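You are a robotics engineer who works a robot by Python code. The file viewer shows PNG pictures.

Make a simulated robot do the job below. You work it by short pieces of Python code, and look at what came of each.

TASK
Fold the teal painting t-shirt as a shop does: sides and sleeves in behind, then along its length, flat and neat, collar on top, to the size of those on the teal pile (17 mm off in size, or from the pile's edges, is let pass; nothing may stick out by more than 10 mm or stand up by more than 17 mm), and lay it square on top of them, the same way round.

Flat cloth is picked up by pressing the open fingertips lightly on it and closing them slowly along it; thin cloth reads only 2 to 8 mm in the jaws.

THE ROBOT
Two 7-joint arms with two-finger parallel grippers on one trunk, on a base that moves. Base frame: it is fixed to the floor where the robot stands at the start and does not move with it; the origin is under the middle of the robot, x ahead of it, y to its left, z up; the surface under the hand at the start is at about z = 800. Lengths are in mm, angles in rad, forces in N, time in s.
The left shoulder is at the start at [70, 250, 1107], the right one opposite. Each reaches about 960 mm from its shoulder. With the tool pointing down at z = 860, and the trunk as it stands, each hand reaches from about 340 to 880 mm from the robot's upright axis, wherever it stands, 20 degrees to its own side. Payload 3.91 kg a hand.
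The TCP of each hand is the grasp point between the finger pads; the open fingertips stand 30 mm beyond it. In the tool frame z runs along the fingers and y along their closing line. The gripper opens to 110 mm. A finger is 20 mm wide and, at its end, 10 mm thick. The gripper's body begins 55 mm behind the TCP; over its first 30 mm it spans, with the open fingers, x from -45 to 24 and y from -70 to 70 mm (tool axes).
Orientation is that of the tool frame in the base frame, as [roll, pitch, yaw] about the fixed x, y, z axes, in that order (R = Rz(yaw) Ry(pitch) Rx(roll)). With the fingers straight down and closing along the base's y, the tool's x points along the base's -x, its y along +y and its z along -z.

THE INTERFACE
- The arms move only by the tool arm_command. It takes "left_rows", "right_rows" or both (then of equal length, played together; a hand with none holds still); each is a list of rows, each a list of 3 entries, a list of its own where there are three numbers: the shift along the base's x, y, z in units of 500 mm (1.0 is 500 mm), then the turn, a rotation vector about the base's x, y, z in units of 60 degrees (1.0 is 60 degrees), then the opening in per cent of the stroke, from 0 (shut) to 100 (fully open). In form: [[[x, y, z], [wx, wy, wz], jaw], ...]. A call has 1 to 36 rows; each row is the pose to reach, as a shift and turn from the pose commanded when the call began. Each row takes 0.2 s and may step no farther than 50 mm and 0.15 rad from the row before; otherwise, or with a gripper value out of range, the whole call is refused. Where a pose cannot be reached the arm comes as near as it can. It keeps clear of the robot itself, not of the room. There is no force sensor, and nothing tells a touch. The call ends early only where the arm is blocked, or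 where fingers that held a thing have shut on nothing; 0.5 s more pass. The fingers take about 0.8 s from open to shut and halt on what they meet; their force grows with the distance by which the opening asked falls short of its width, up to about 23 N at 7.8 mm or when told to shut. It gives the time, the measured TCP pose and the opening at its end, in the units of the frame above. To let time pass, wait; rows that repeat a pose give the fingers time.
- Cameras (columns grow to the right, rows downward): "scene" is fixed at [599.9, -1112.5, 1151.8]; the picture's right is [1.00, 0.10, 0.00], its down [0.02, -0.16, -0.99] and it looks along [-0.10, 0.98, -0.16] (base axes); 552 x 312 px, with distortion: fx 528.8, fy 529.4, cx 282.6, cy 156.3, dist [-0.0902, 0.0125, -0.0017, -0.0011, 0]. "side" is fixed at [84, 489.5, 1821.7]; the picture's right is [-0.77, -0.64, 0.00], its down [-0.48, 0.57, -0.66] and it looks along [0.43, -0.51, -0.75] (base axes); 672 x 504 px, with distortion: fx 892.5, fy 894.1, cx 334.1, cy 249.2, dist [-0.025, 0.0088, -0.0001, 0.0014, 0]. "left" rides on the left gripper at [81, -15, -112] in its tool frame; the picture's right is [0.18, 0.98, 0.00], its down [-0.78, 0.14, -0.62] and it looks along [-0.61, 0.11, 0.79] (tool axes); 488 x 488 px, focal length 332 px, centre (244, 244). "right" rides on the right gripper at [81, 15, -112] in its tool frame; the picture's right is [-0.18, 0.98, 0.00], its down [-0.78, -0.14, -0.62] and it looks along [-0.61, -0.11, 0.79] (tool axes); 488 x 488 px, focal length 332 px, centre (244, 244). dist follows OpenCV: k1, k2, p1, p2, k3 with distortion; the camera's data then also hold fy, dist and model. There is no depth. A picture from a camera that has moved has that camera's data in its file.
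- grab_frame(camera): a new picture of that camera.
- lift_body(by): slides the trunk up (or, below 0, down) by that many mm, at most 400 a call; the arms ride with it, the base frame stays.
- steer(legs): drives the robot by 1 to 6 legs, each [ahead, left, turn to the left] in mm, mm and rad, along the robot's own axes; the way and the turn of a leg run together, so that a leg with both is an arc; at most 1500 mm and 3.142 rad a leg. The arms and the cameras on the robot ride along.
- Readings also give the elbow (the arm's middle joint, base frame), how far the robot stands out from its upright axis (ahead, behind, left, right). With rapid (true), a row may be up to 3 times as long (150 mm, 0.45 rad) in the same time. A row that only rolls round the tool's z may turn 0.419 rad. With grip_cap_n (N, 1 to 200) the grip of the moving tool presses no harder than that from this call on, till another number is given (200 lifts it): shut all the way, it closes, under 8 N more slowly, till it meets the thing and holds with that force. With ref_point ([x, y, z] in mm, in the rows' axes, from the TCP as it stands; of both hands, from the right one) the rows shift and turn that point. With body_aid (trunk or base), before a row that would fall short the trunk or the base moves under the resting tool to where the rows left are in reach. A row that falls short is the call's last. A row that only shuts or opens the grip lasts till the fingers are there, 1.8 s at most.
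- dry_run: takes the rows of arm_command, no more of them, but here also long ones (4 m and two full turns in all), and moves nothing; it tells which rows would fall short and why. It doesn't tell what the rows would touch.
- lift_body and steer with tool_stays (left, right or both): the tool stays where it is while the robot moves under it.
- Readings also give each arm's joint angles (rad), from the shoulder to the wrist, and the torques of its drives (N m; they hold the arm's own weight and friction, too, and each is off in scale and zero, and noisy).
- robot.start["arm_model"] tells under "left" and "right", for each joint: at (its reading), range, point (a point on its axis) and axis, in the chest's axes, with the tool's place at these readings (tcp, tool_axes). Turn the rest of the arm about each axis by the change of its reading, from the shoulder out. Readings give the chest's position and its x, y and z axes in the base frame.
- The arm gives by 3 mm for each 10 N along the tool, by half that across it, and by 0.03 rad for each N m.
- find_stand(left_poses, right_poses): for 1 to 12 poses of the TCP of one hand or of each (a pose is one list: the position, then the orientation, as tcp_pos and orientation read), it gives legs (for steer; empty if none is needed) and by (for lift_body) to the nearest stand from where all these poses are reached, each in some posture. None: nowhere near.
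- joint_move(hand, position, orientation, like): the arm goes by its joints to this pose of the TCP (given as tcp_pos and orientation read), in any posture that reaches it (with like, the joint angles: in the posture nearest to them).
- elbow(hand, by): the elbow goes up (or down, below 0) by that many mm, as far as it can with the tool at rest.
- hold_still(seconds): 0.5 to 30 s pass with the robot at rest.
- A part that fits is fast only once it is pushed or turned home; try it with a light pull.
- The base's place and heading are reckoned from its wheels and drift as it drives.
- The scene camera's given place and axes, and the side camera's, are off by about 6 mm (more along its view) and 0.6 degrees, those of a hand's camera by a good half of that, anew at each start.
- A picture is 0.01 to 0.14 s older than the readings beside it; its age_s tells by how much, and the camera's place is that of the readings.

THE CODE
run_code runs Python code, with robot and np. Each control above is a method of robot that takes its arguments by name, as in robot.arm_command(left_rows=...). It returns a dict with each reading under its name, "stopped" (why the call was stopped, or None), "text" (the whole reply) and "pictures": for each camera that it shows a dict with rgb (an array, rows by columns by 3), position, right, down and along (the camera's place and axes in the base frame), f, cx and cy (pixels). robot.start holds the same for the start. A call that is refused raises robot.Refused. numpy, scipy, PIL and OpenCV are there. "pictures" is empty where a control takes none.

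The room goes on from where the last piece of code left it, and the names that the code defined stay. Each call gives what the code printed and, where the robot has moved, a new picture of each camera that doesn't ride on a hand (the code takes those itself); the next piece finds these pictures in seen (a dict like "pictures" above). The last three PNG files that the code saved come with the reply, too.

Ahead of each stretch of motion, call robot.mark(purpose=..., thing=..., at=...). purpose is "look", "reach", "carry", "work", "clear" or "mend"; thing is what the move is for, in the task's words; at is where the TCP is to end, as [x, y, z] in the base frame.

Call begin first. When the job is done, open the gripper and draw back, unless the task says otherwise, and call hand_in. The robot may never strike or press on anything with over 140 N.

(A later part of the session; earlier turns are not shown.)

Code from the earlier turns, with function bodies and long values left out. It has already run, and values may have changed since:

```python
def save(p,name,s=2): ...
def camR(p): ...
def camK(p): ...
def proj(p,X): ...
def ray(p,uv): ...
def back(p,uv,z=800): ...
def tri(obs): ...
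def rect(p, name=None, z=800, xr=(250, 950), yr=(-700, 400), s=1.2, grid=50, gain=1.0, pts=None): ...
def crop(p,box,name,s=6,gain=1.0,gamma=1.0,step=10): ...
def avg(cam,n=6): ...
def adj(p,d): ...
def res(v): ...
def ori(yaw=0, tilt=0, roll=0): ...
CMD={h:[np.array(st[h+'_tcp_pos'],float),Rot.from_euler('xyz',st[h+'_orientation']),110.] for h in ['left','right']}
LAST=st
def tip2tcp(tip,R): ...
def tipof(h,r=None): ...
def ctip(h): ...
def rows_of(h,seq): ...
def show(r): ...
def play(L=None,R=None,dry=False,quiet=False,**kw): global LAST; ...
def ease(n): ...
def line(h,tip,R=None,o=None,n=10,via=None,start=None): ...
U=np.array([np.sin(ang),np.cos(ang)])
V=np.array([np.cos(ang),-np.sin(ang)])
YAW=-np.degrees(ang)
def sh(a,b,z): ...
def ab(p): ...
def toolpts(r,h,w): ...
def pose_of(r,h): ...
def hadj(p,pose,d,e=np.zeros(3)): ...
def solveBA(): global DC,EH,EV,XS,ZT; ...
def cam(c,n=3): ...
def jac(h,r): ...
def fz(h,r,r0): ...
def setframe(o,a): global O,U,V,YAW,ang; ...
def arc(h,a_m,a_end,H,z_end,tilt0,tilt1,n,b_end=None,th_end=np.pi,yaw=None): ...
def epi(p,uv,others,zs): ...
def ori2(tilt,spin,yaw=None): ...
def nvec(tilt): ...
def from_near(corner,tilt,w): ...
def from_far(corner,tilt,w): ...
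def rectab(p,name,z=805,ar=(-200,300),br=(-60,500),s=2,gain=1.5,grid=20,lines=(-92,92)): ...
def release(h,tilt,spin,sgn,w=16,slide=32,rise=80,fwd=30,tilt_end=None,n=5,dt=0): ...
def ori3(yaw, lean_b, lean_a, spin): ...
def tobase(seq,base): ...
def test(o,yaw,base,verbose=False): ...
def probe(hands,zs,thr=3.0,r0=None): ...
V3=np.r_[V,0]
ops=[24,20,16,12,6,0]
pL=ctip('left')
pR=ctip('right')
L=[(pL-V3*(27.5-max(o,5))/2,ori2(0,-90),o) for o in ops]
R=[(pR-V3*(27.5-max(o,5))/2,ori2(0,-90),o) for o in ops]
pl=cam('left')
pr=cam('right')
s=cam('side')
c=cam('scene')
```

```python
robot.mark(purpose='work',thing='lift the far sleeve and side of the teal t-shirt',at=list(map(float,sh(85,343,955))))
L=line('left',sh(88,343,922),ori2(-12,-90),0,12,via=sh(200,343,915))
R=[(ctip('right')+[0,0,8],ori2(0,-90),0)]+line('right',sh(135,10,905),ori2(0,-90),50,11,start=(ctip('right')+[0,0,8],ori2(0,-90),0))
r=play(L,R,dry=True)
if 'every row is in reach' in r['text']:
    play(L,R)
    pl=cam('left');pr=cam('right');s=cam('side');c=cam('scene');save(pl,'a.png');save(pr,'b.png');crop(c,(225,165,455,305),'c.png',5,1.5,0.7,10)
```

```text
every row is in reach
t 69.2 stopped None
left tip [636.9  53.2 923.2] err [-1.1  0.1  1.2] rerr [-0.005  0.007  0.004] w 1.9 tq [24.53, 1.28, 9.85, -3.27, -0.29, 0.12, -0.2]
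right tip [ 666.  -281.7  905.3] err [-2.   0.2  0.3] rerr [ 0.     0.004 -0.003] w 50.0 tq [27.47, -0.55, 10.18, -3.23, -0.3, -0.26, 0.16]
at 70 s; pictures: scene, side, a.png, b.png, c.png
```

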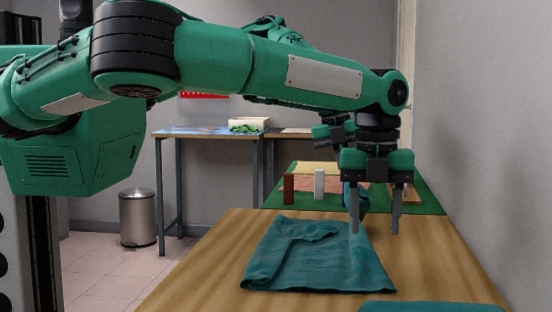

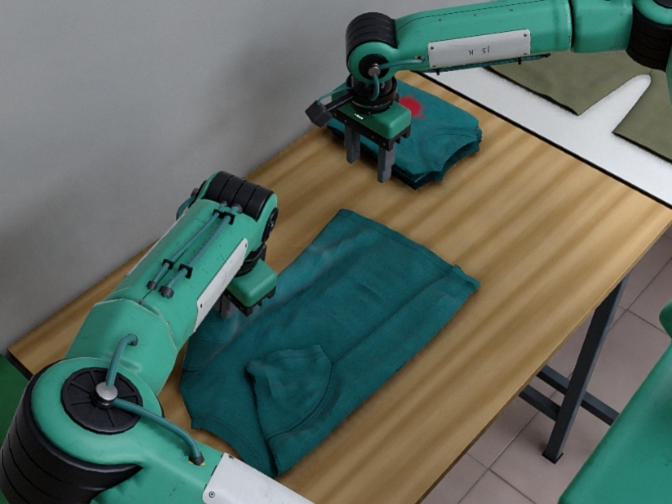

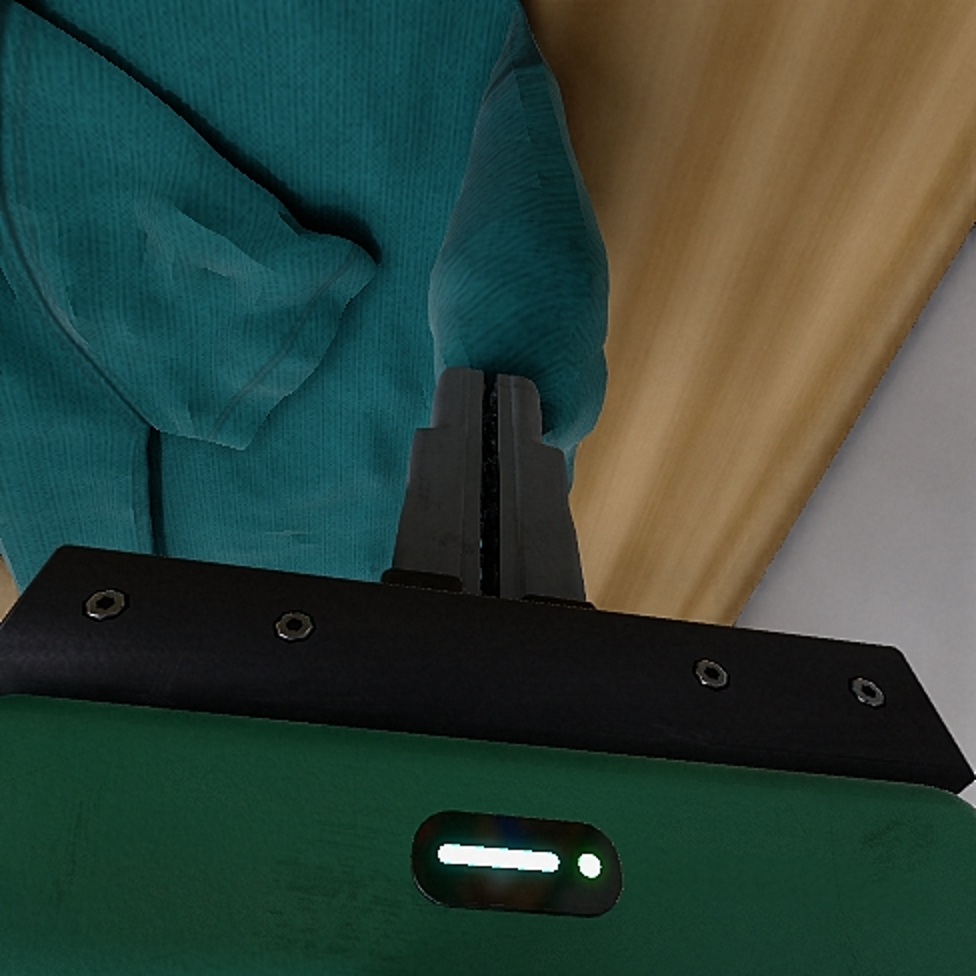

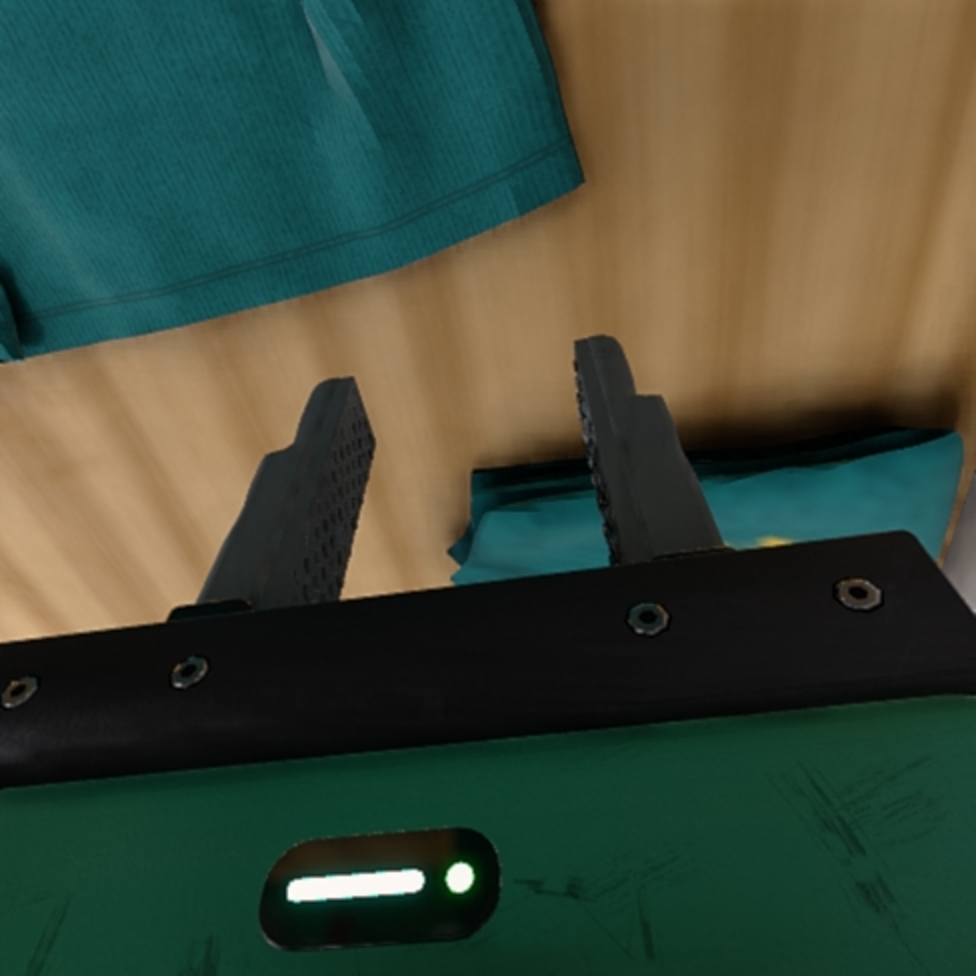

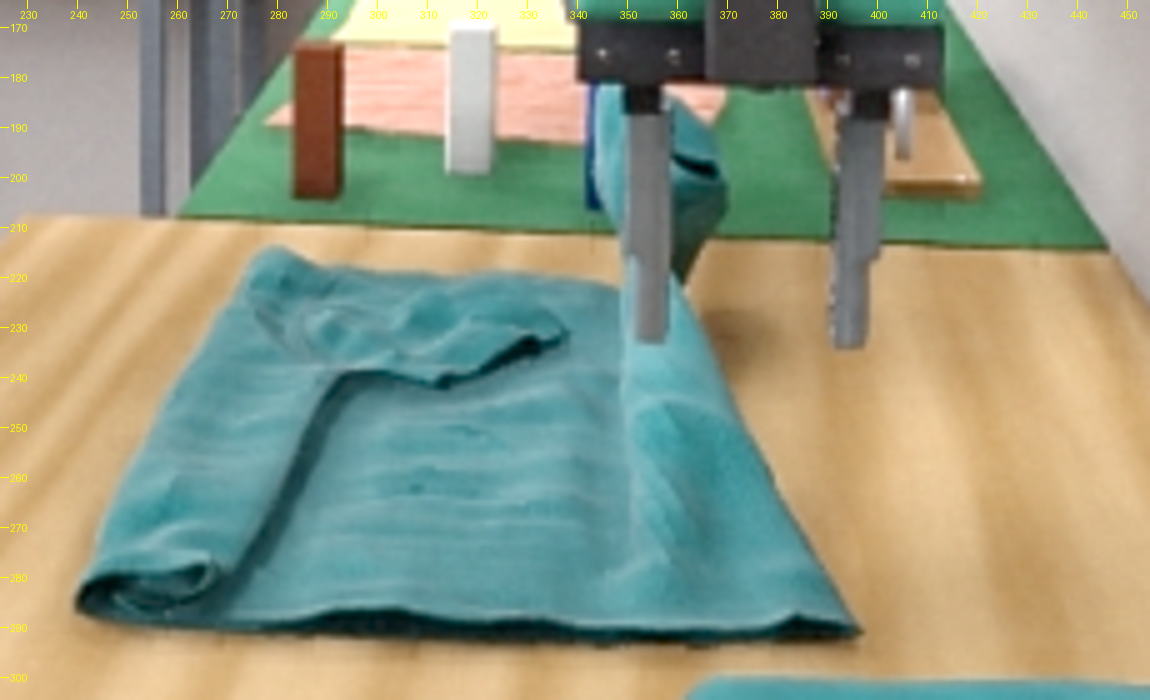

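```python
rectab(pr,'a.png',z=802,ar=(-40,220),br=(-40,160),s=4,gain=1.7,grid=10,lines=())
crop(s,(160,190,380,440),'b.png',4,1.7,0.8,20)
rectab(s,'c.png',z=803,ar=(-130,230),s=2.2)
print(ab(back(pr,(292,90.5),801)))
```

```text
[173.98959592  27.11704112]
at 70 s; pictures: a.png, b.png, c.png
```

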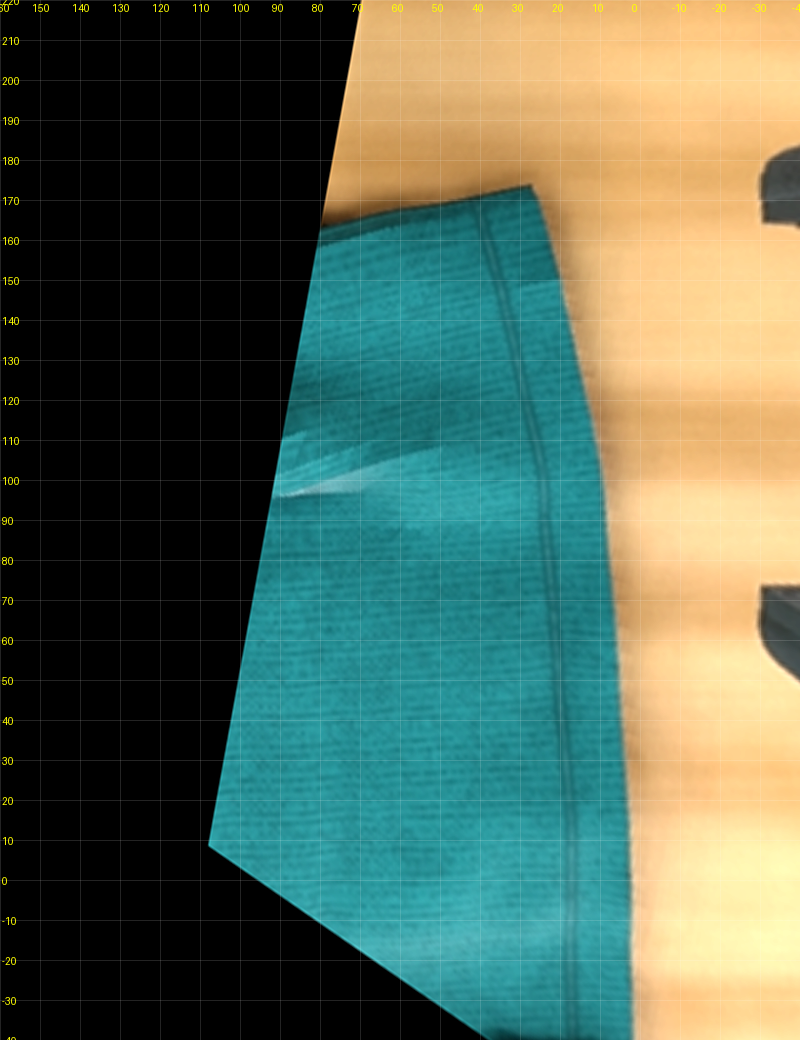

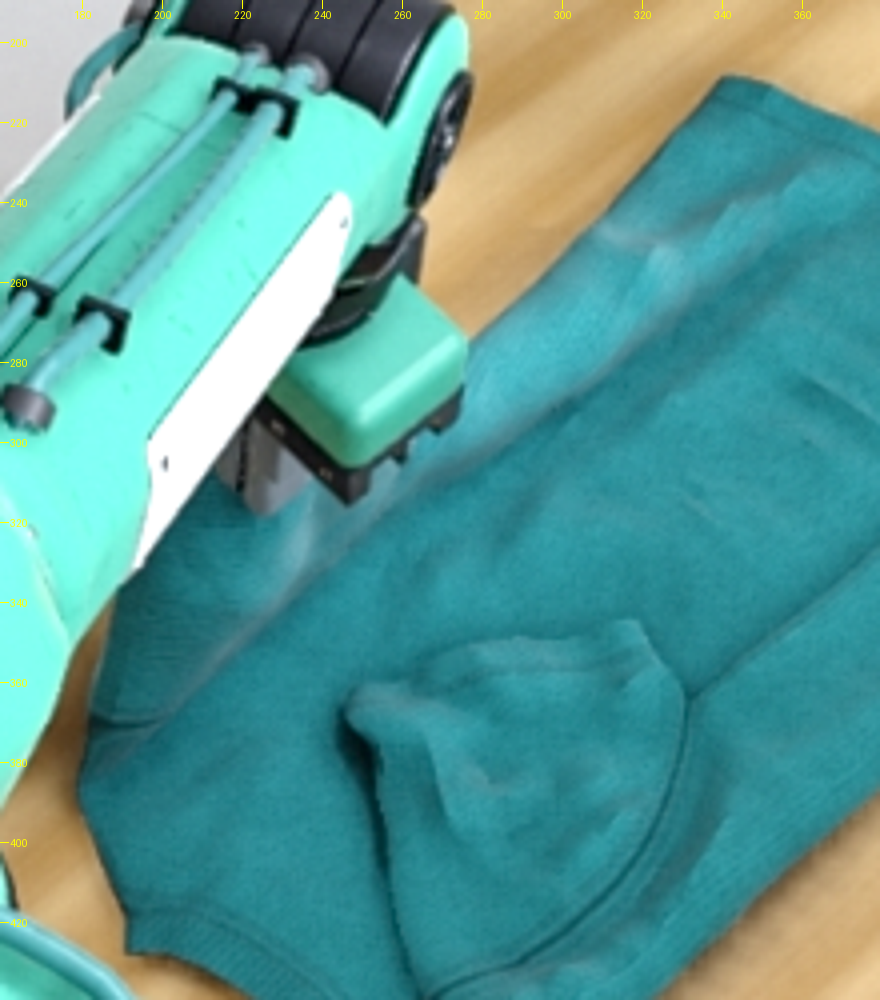

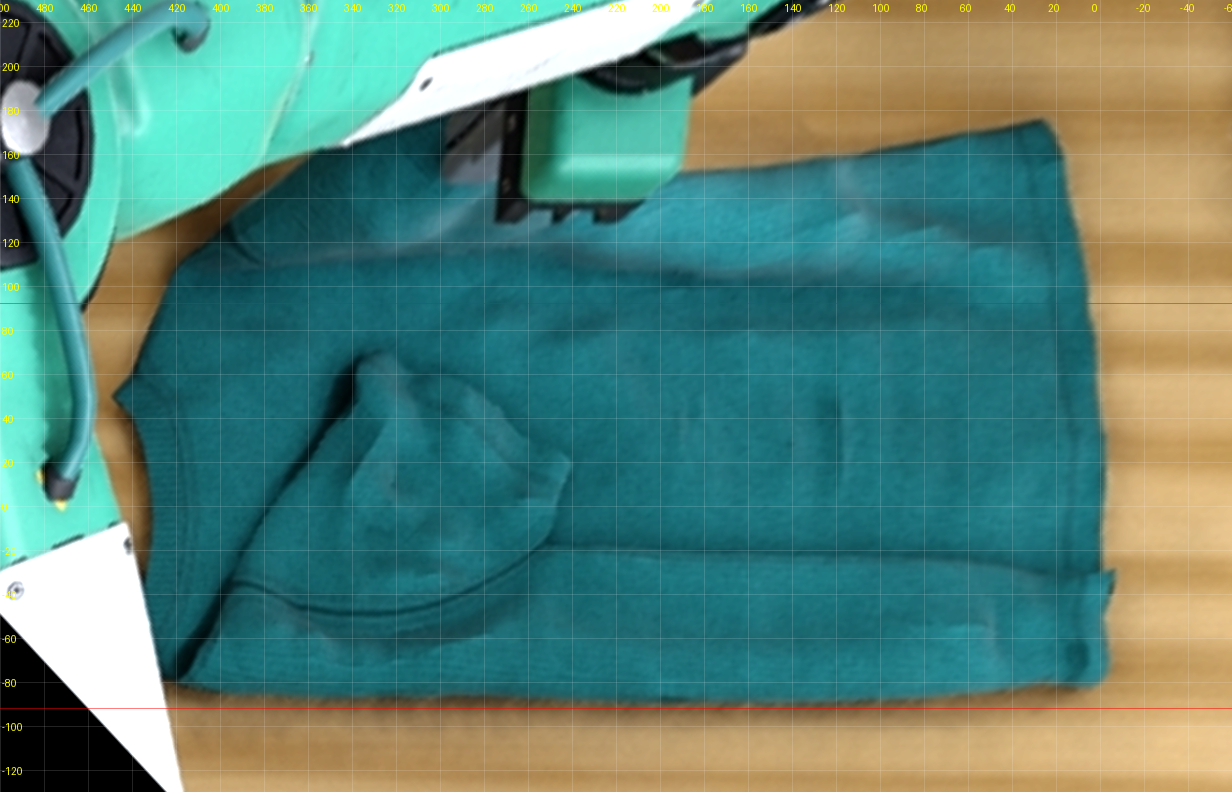

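```python
robot.mark(purpose='mend',thing='pinch the far hem corner of the teal t-shirt again',at=list(map(float,sh(156,37,832))))
Rp=ori2(2.5,-90,YAW+12)
play(None,line('right',sh(157.3,36.6,805.5),Rp,34.5,7,via=sh(157,36,850)))
probe(['right'],[3,1.5,1.5,1.5,1.2],thr=5)
pr=cam('right');crop(pr,(130,100,330,280),'a.png',4,1.8,0.8,20)
```

```text
t 71.3 stopped None
left tip [637.2  53.6 922.6] err [-0.8  0.5  0.6] rerr [-0.004  0.     0.004] w 1.9 tq [23.45, 1.19, 10.26, -3.92, -0.13, 0.1, -0.11]
right tip [ 690.  -255.7  805.8] err [-1.6  0.8  0.3] rerr [-0.003  0.004  0.002] w 34.0 tq [29.3, 0.8, 9.59, -2.25, -0.36, -0.31, 0.22]
right cmd 802.5 err 1.4 f 0.5
right cmd 801.0 err 0.9 f 1.3
right cmd 799.5 err 2.2 f 2.7
right cmd 798.0 err 3.7 f 6.7
at 73 s; pictures: scene, side, a.png
```

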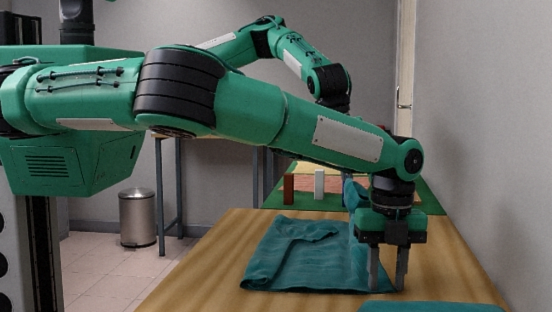

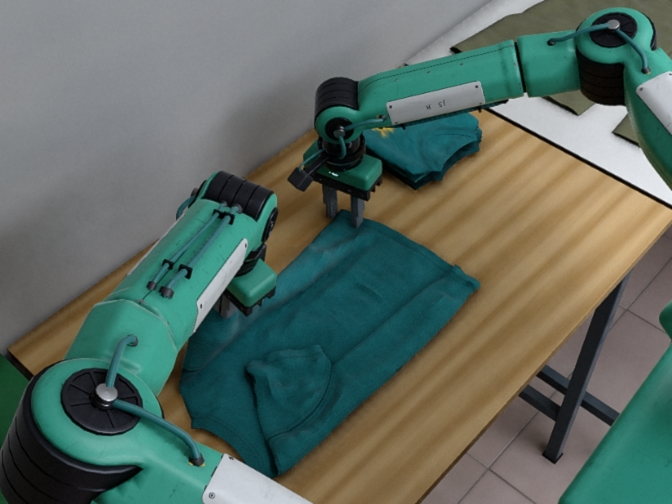

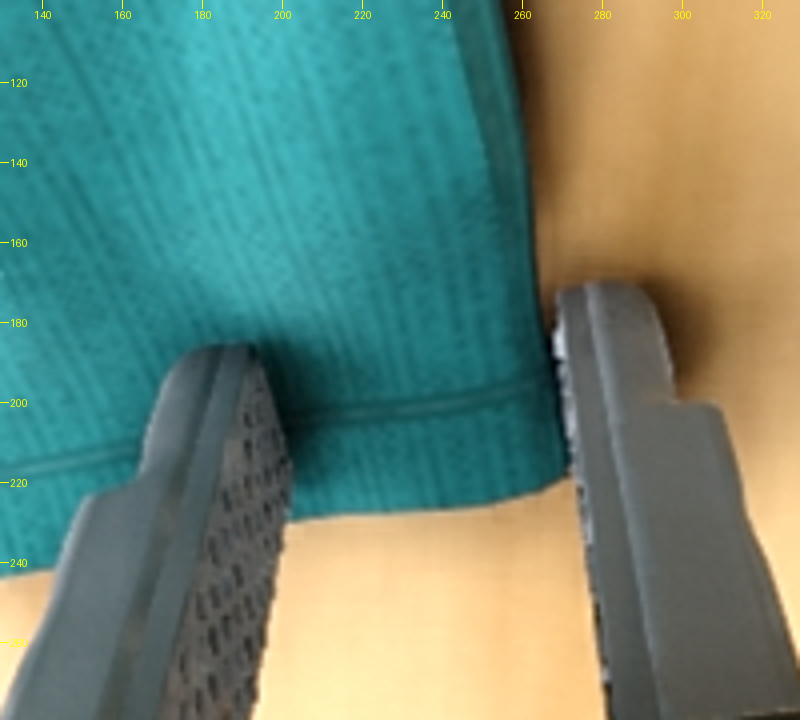

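```python
ea=np.r_[V*np.cos(np.radians(12))+U*np.sin(np.radians(12)),0]
pR=ctip('right');ops=[31,27.5,24,20.5,17,13.5,6,0]
R=[(pR-ea*(34.5-max(o,5))/2+[0,0,0.4*(34.5-o)/34.5],Rp,o) for o in ops]
play(None,R)
pr=cam('right');c=cam('scene');crop(pr,(110,70,330,280),'a.png',4,1.8,0.8,20);crop(c,(300,195,455,305),'b.png',7,1.5,0.7,10)
```

```text
t 79.7 stopped None
left tip [636.9  53.8 922.8] err [-1.1  0.7  0.8] rerr [-0.004  0.     0.004] w 1.9 tq [23.33, 1.29, 9.49, -3.57, -0.32, 0.11, -0.26]
right tip [ 676.7 -256.8  801.9] err [-0.4  1.9  3.5] rerr [ 0.002 -0.002 -0.   ] w 6.3 tq [24.03, 1.0, 7.06, -1.47, -0.17, 0.01, 0.15]
at 80 s; pictures: scene, side, a.png, b.png
```

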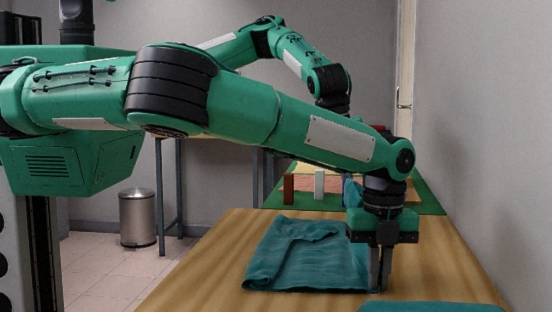

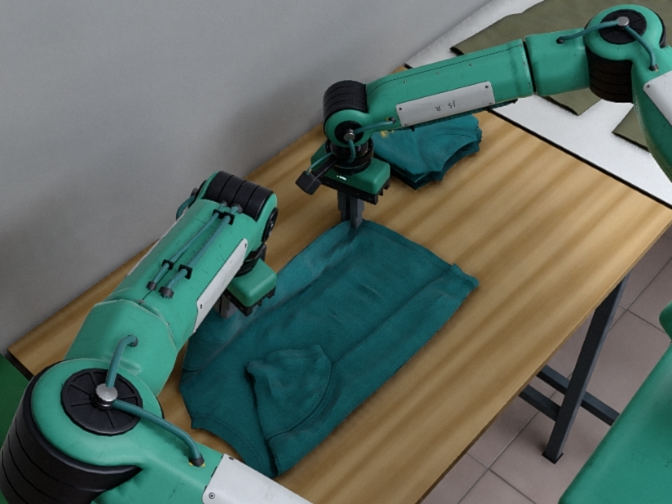

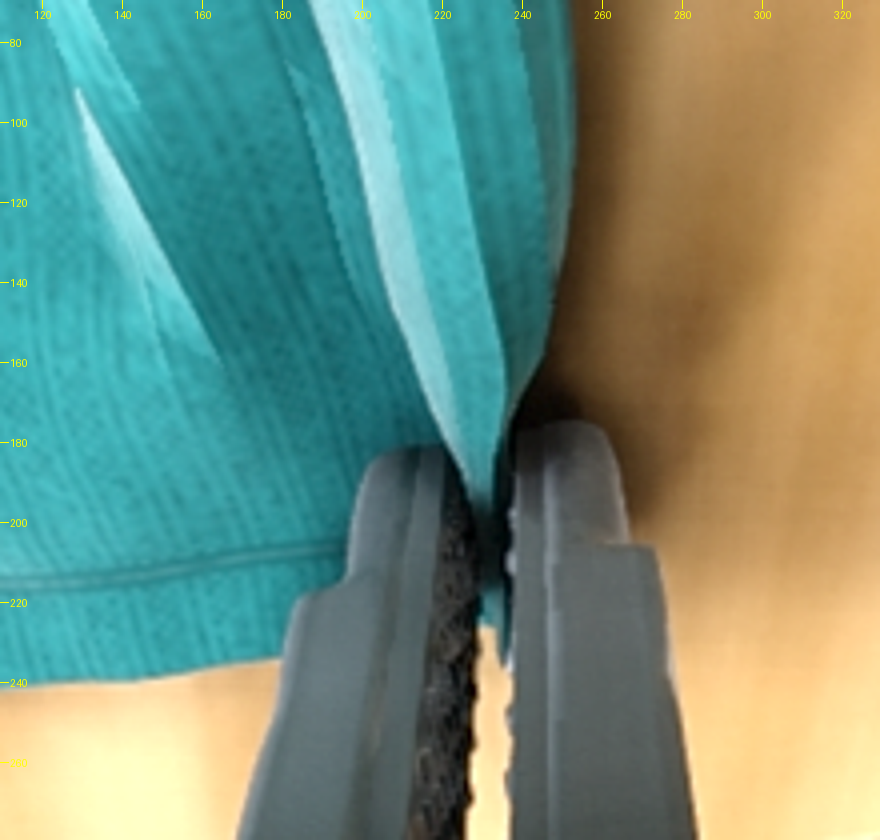

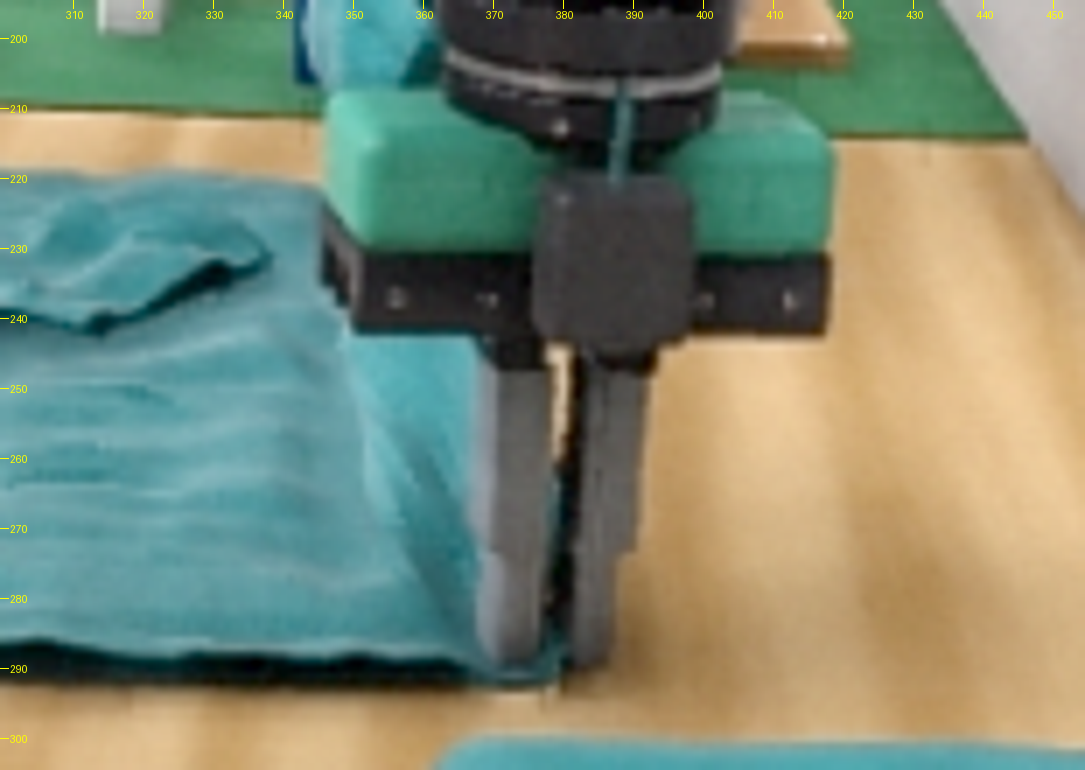

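```python
L=line('left',sh(38,343,908),ori2(-28,-90),0,9)
R=line('right',sh(84,18,830),ori2(-28,-90),0,9,via=sh(120,18,838))
r=play(L,R,dry=True)
if 'every row is in reach' in r['text']:
    robot.mark(purpose='work',thing='fold the far side and sleeve of the teal t-shirt in',at=list(map(float,tip2tcp(*L[-1][:2]))))
    play(L,R)
    pl=cam('left');pr=cam('right');s=cam('side');c=cam('scene');save(pl,'a.png');crop(c,(225,165,425,305),'b.png',6,1.5,0.7,10);rectab(s,'c.png',z=805,ar=(-130,200),s=2.2,lines=(-87,97))
```

```text
every row is in reach
t 81.9 stopped None
left tip [586.9  55.6 909. ] err [-1.2 -0.1  1. ] rerr [ 0.003  0.002 -0.001] w 1.9 tq [20.66, 1.27, 9.62, -2.85, -0.43, 0.06, -0.32]
right tip [ 616.  -270.6  830.7] err [-1.5  0.7  0.7] rerr [ 0.002 -0.     0.   ] w 5.9 tq [21.16, -0.5, 9.92, -1.19, -0.6, -0.45, 0.13]
at 82 s; pictures: scene, side, a.png, b.png, c.png
```

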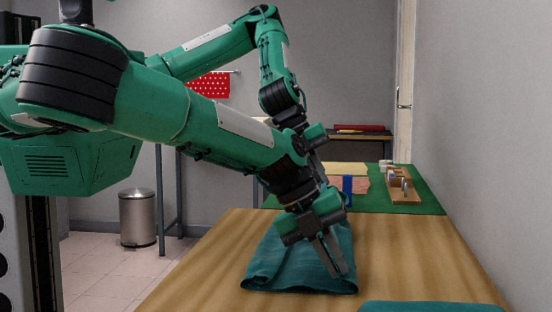

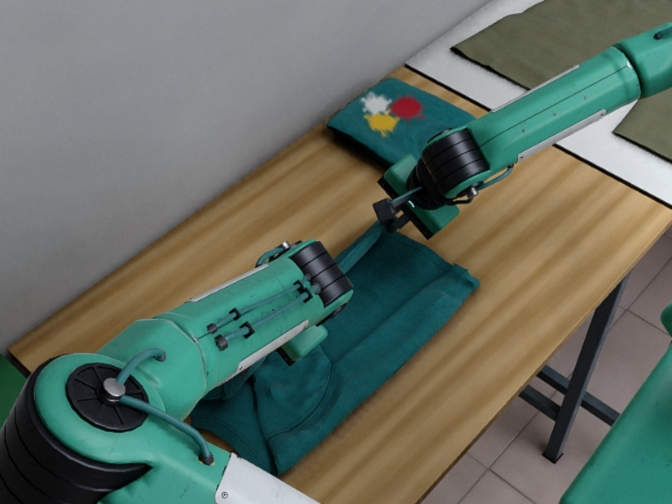

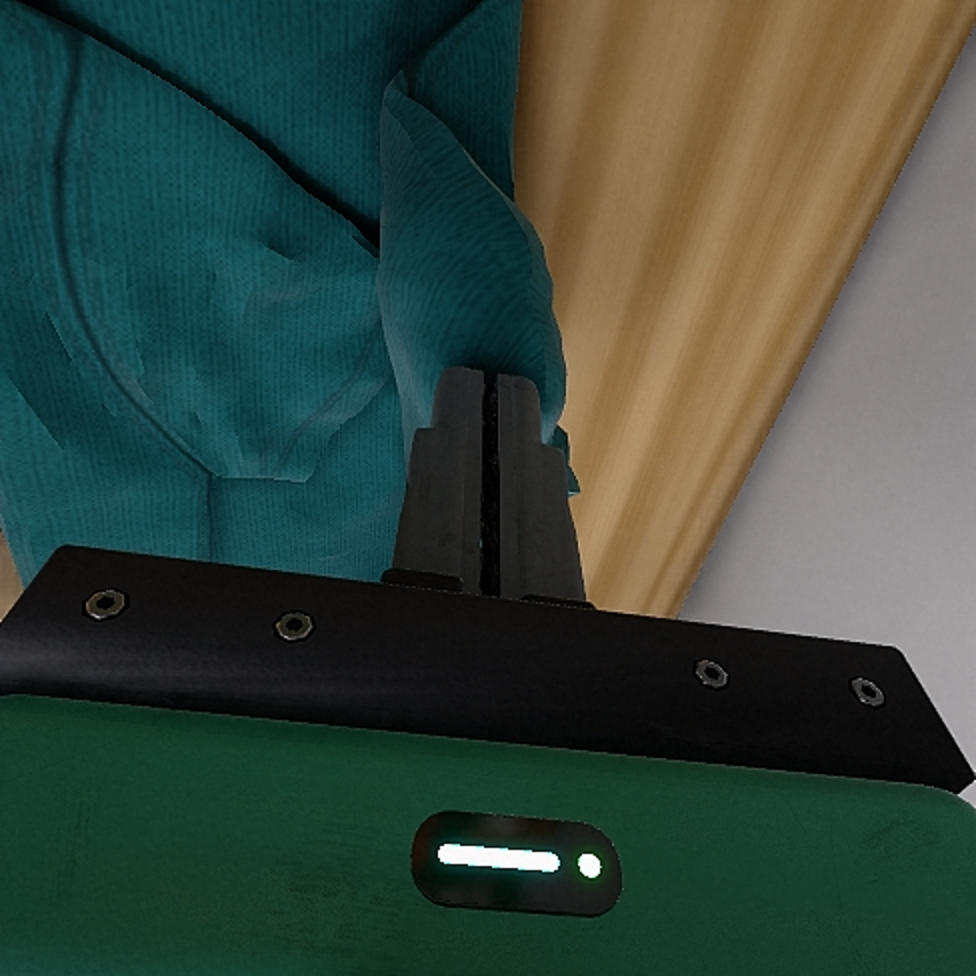

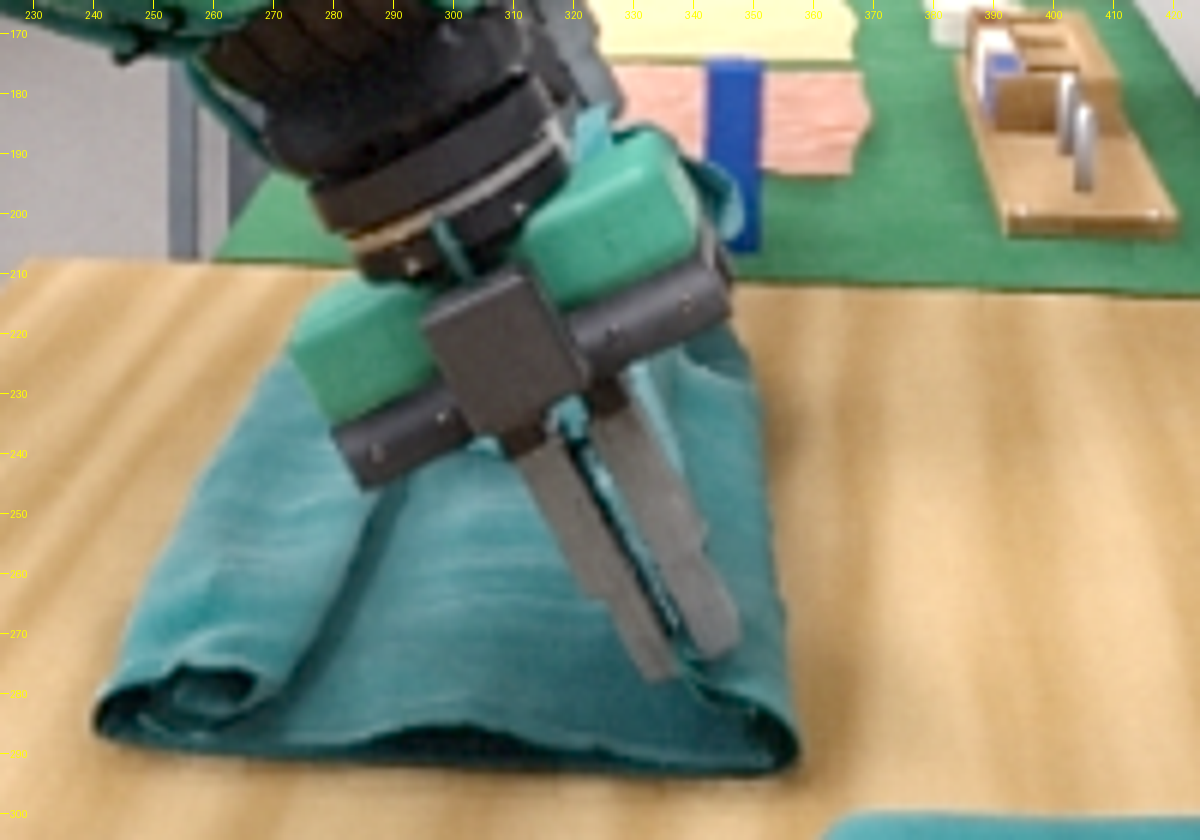

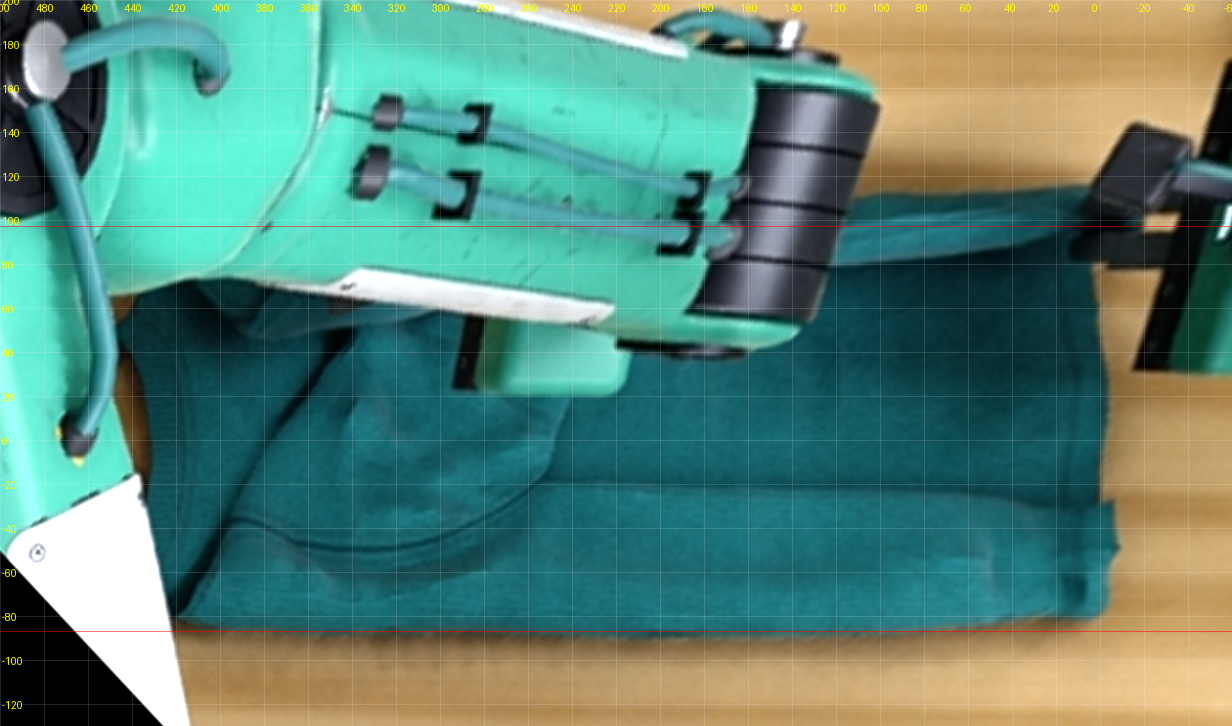

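```python
pl=cam('left');pr=cam('right');s=cam('side');c=cam('scene')
show(LAST)
for uv in [(261,5),(258,50),(256,95)]: print('left fold',ab(back(pl,uv,810)).round(1))
print('scene hem',ab(back(c,(357.5,289),806)).round(1),ab(back(c,(240,284),806)).round(1))
save(pr,'a.png');rectab(pl,'b.png',z=808,ar=(-110,170),br=(200,470),s=3,gain=1.9,grid=20,lines=(-87,97))
```

```text
t 81.9 stopped None
left tip [586.9  55.6 909. ] err [-1.2 -0.1  1. ] rerr [ 0.003  0.002 -0.001] w 1.9 tq [20.66, 1.27, 9.62, -2.85, -0.43, 0.06, -0.32]
right tip [ 616.  -270.6  830.7] err [-1.5  0.7  0.7] rerr [ 0.002 -0.     0.   ] w 5.9 tq [21.16, -0.5, 9.92, -1.19, -0.6, -0.45, 0.13]
left fold [ 87.8 421. ]
left fold [ 91.4 396.4]
left fold [ 96.4 367.7]
scene hem [114.3   5.7] [-80.2  -1. ]
at 82 s; pictures: a.png, b.png
```

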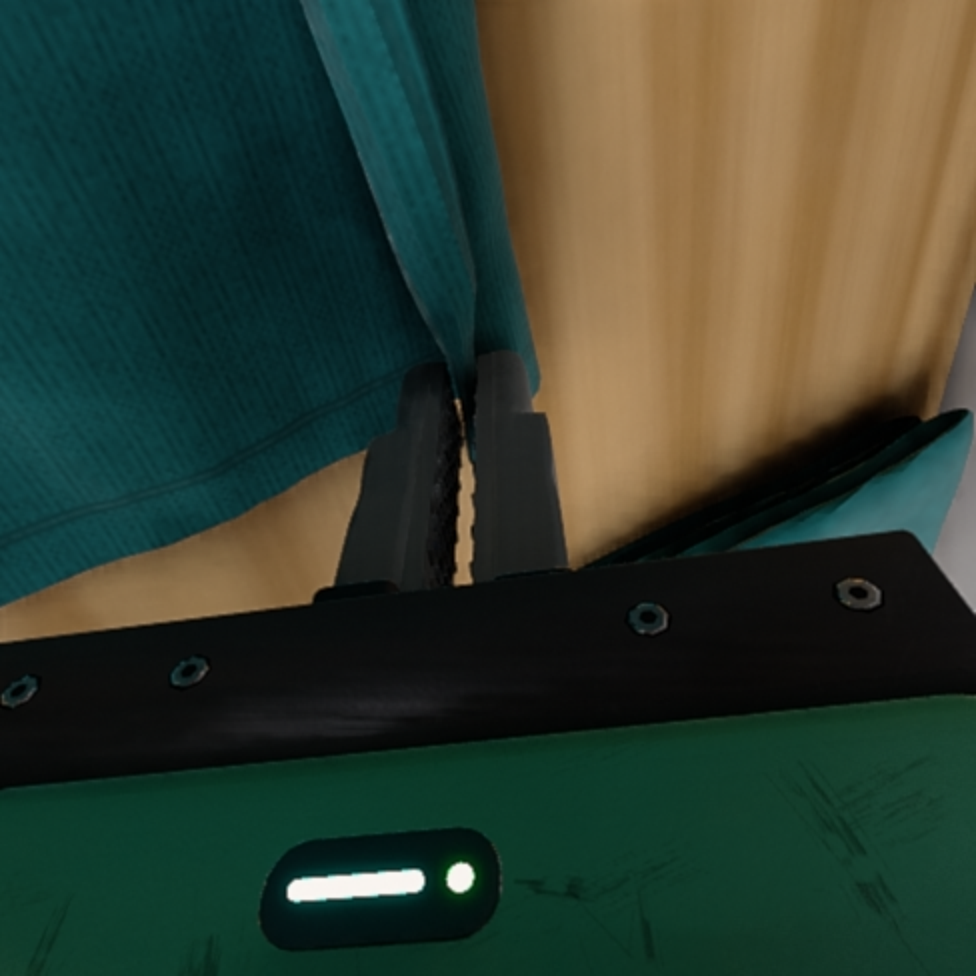

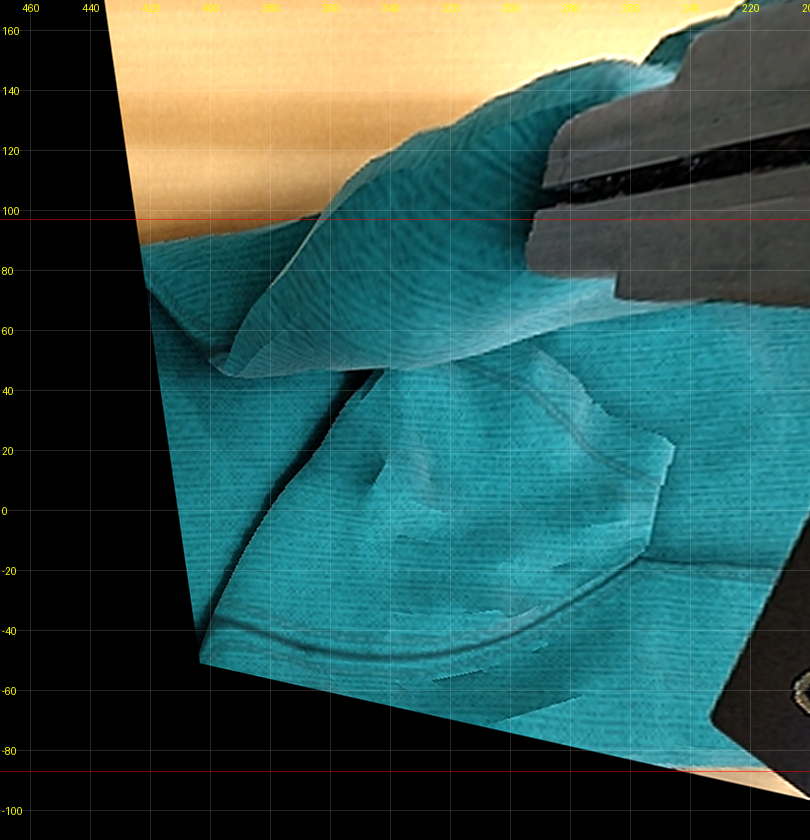

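```python
L=line('left',sh(-20,343,832),ori2(-55,-90),0,10,via=sh(0,343,880))
R=line('right',sh(51,16,817),ori2(-50,-90),0,10,via=sh(64,17,828))
r=play(L,R,dry=True)
if 'every row is in reach' in r['text']:
    robot.mark(purpose='work',thing='lay the far side and sleeve of the teal t-shirt flat',at=list(map(float,tip2tcp(*L[-1][:2]))))
    play(L,R)
    pl=cam('left');pr=cam('right');s=cam('side');c=cam('scene');save(pl,'a.png');crop(c,(225,185,405,305),'b.png',7,1.5,0.7,10);rectab(s,'c.png',z=807,ar=(-130,200),s=2.2,lines=(-87,97))
```

```text
every row is in reach
t 84.6 stopped None
left tip [529.   59.  832.9] err [-1.1  0.5  0.9] rerr [-0.002  0.002 -0.003] w 1.9 tq [20.75, 1.28, 6.76, 0.92, -0.6, -0.5, -0.17]
right tip [ 582.6 -271.3  817.9] err [-1.7  0.3  0.9] rerr [ 0.004  0.001 -0.003] w 5.5 tq [18.66, 1.3, 8.69, 1.68, -0.84, -0.16, 0.13]
at 85 s; pictures: scene, side, a.png, b.png, c.png
```

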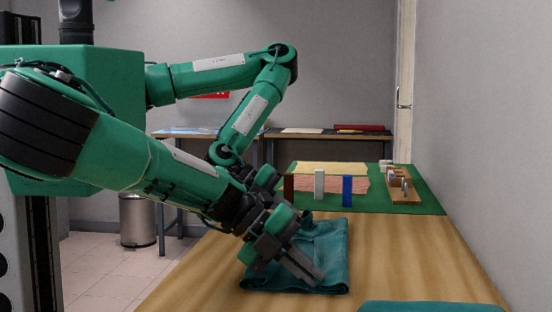

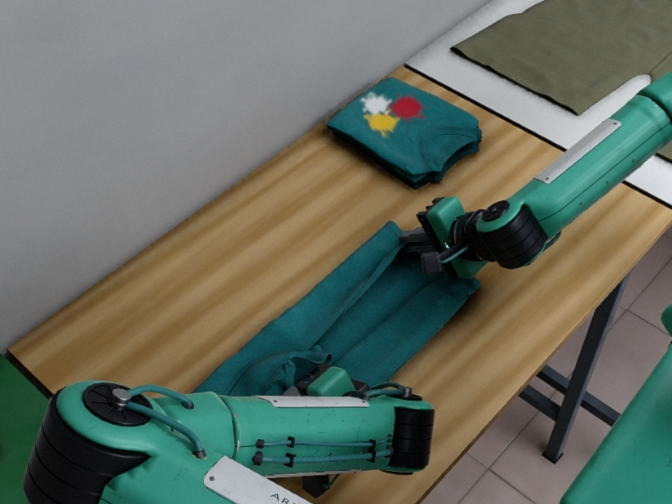

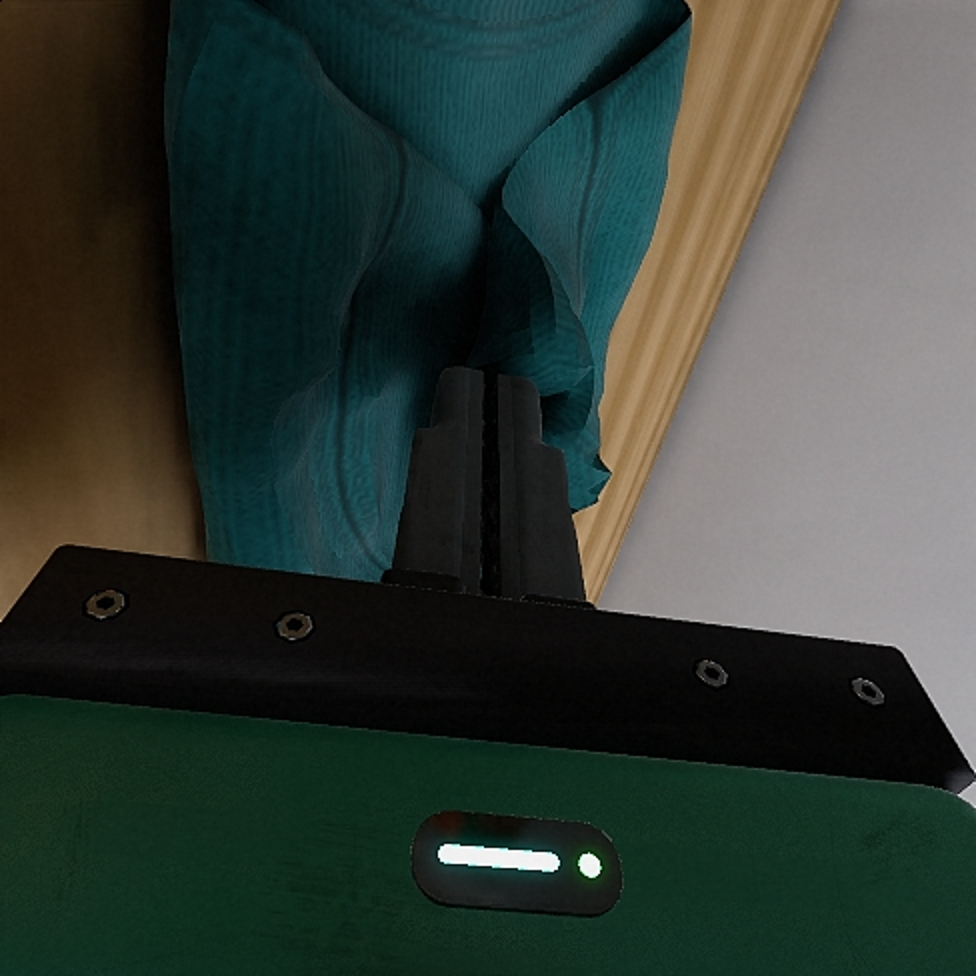

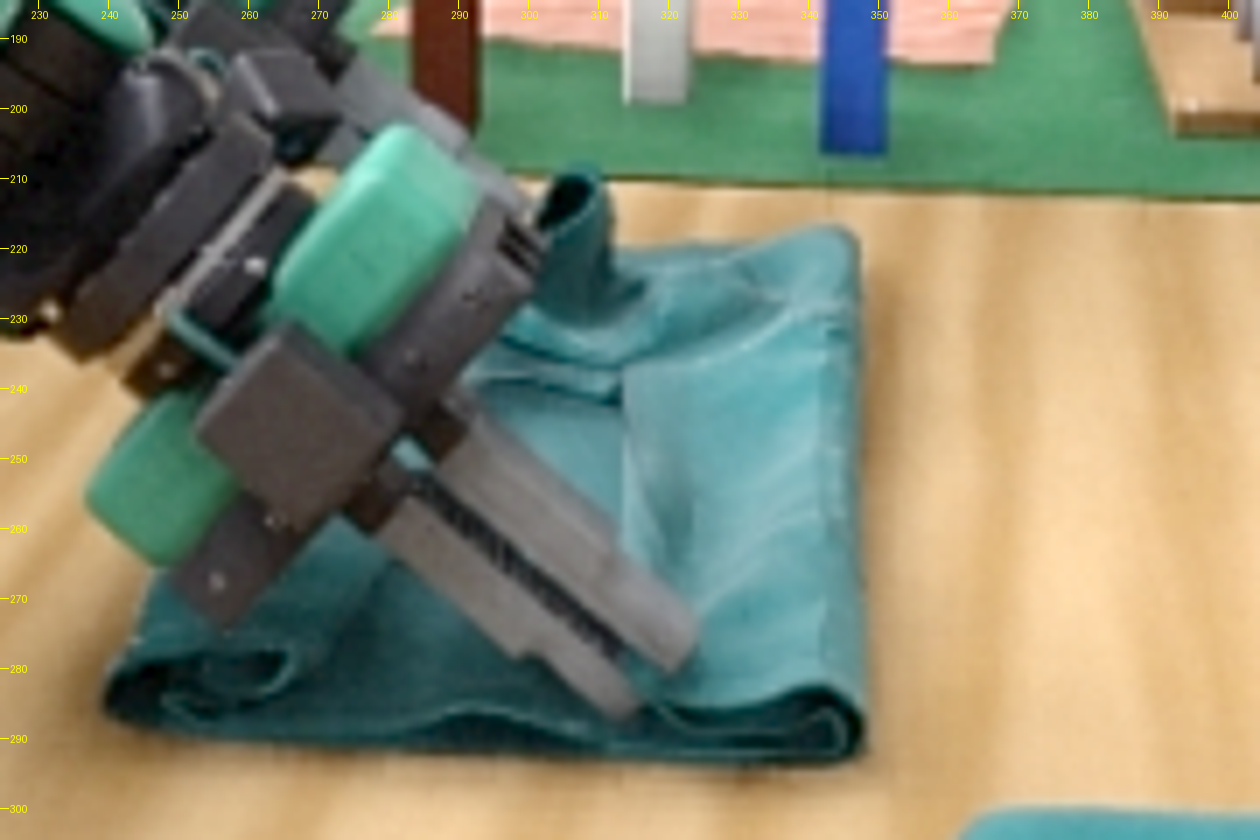

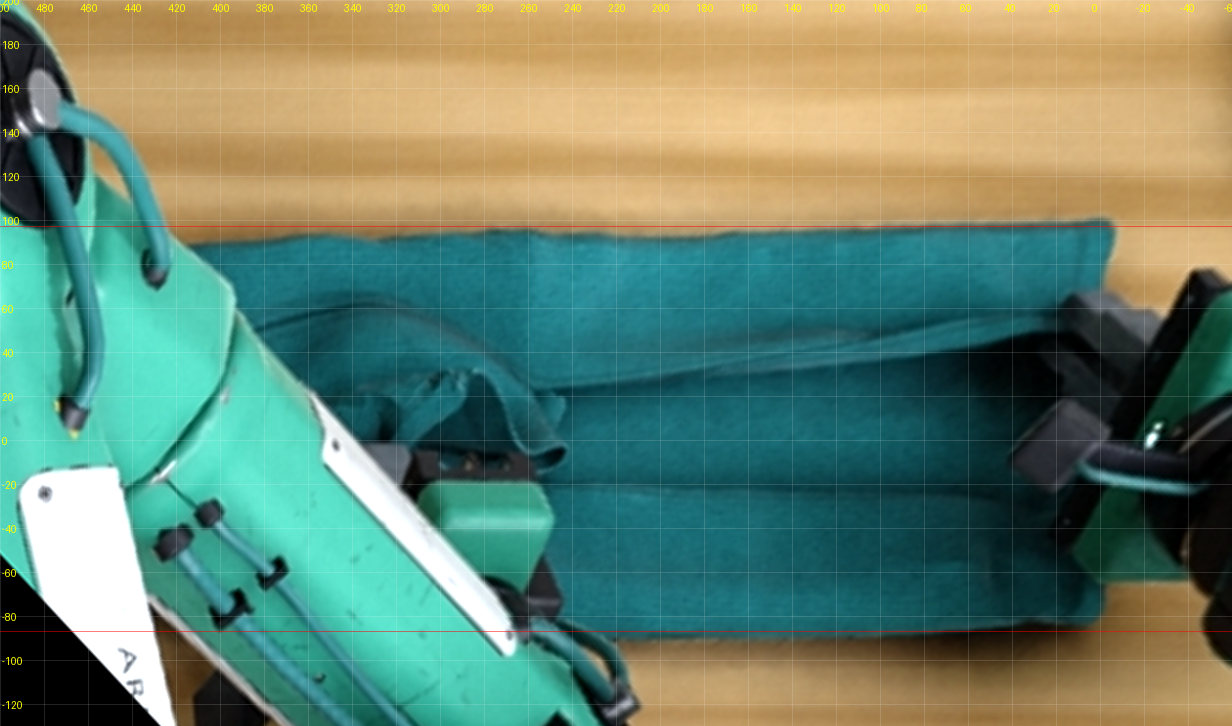

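```python
def farpose(a,b,z,t,w): return (from_far(sh(a,b,z),t,w),ori2(t,-90),w)
low=ctip('right')-nvec(-50)*3.6
R=[(from_near(low,-50,w),ori2(-50,-90),w) for w in (12,22)]
R+=[farpose(66,16,835,-42,28),farpose(67,16,831,-34,33),farpose(67,16,826,-26,36),farpose(67,16,821,-18,36),farpose(66,16,816,-10,36),farpose(60,16,811.5,-3,34),farpose(47,16,810,0,26),farpose(33,16,809.5,0,18),farpose(20,16,809.5,0,12),farpose(12,16,814,0,12),farpose(12,12,840,0,16),farpose(20,5,870,0,22),farpose(28,0,890,0,28)]
L=release('left',-55,-90,-1,w=18,slide=34,rise=75,fwd=-25,tilt_end=-5,n=10,dt=8)
print(len(L),len(R))
r=play(L,R,dry=True)
if 'every row is in reach' in r['text']:
    robot.mark(purpose='clear',thing='let go of the far side of the teal t-shirt, smoothing its edge',at=list(map(float,tip2tcp(*R[-1][:2]))))
    play(L,R)
    pl=cam('left');pr=cam('right');s=cam('side');c=cam('scene');save(pl,'a.png');crop(c,(225,185,405,305),'b.png',7,1.5,0.7,10);save(pr,'c.png')
```

```text
15 15
every row is in reach
t 88.7 stopped None
left tip [525.   59.3 919.5] err [-1.7  0.5  0.9] rerr [ 0.     0.006 -0.003] w 30.0 tq [22.08, -0.26, 9.82, -1.7, -0.17, 0.03, -0.12]
right tip [ 543.8 -285.1  891.2] err [-1.9  0.6  1.2] rerr [-0.002  0.001  0.002] w 28.1 tq [20.82, -2.93, 9.85, -2.19, -0.38, -0.31, 0.2]
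at 89 s; pictures: scene, side, a.png, b.png, c.png
```

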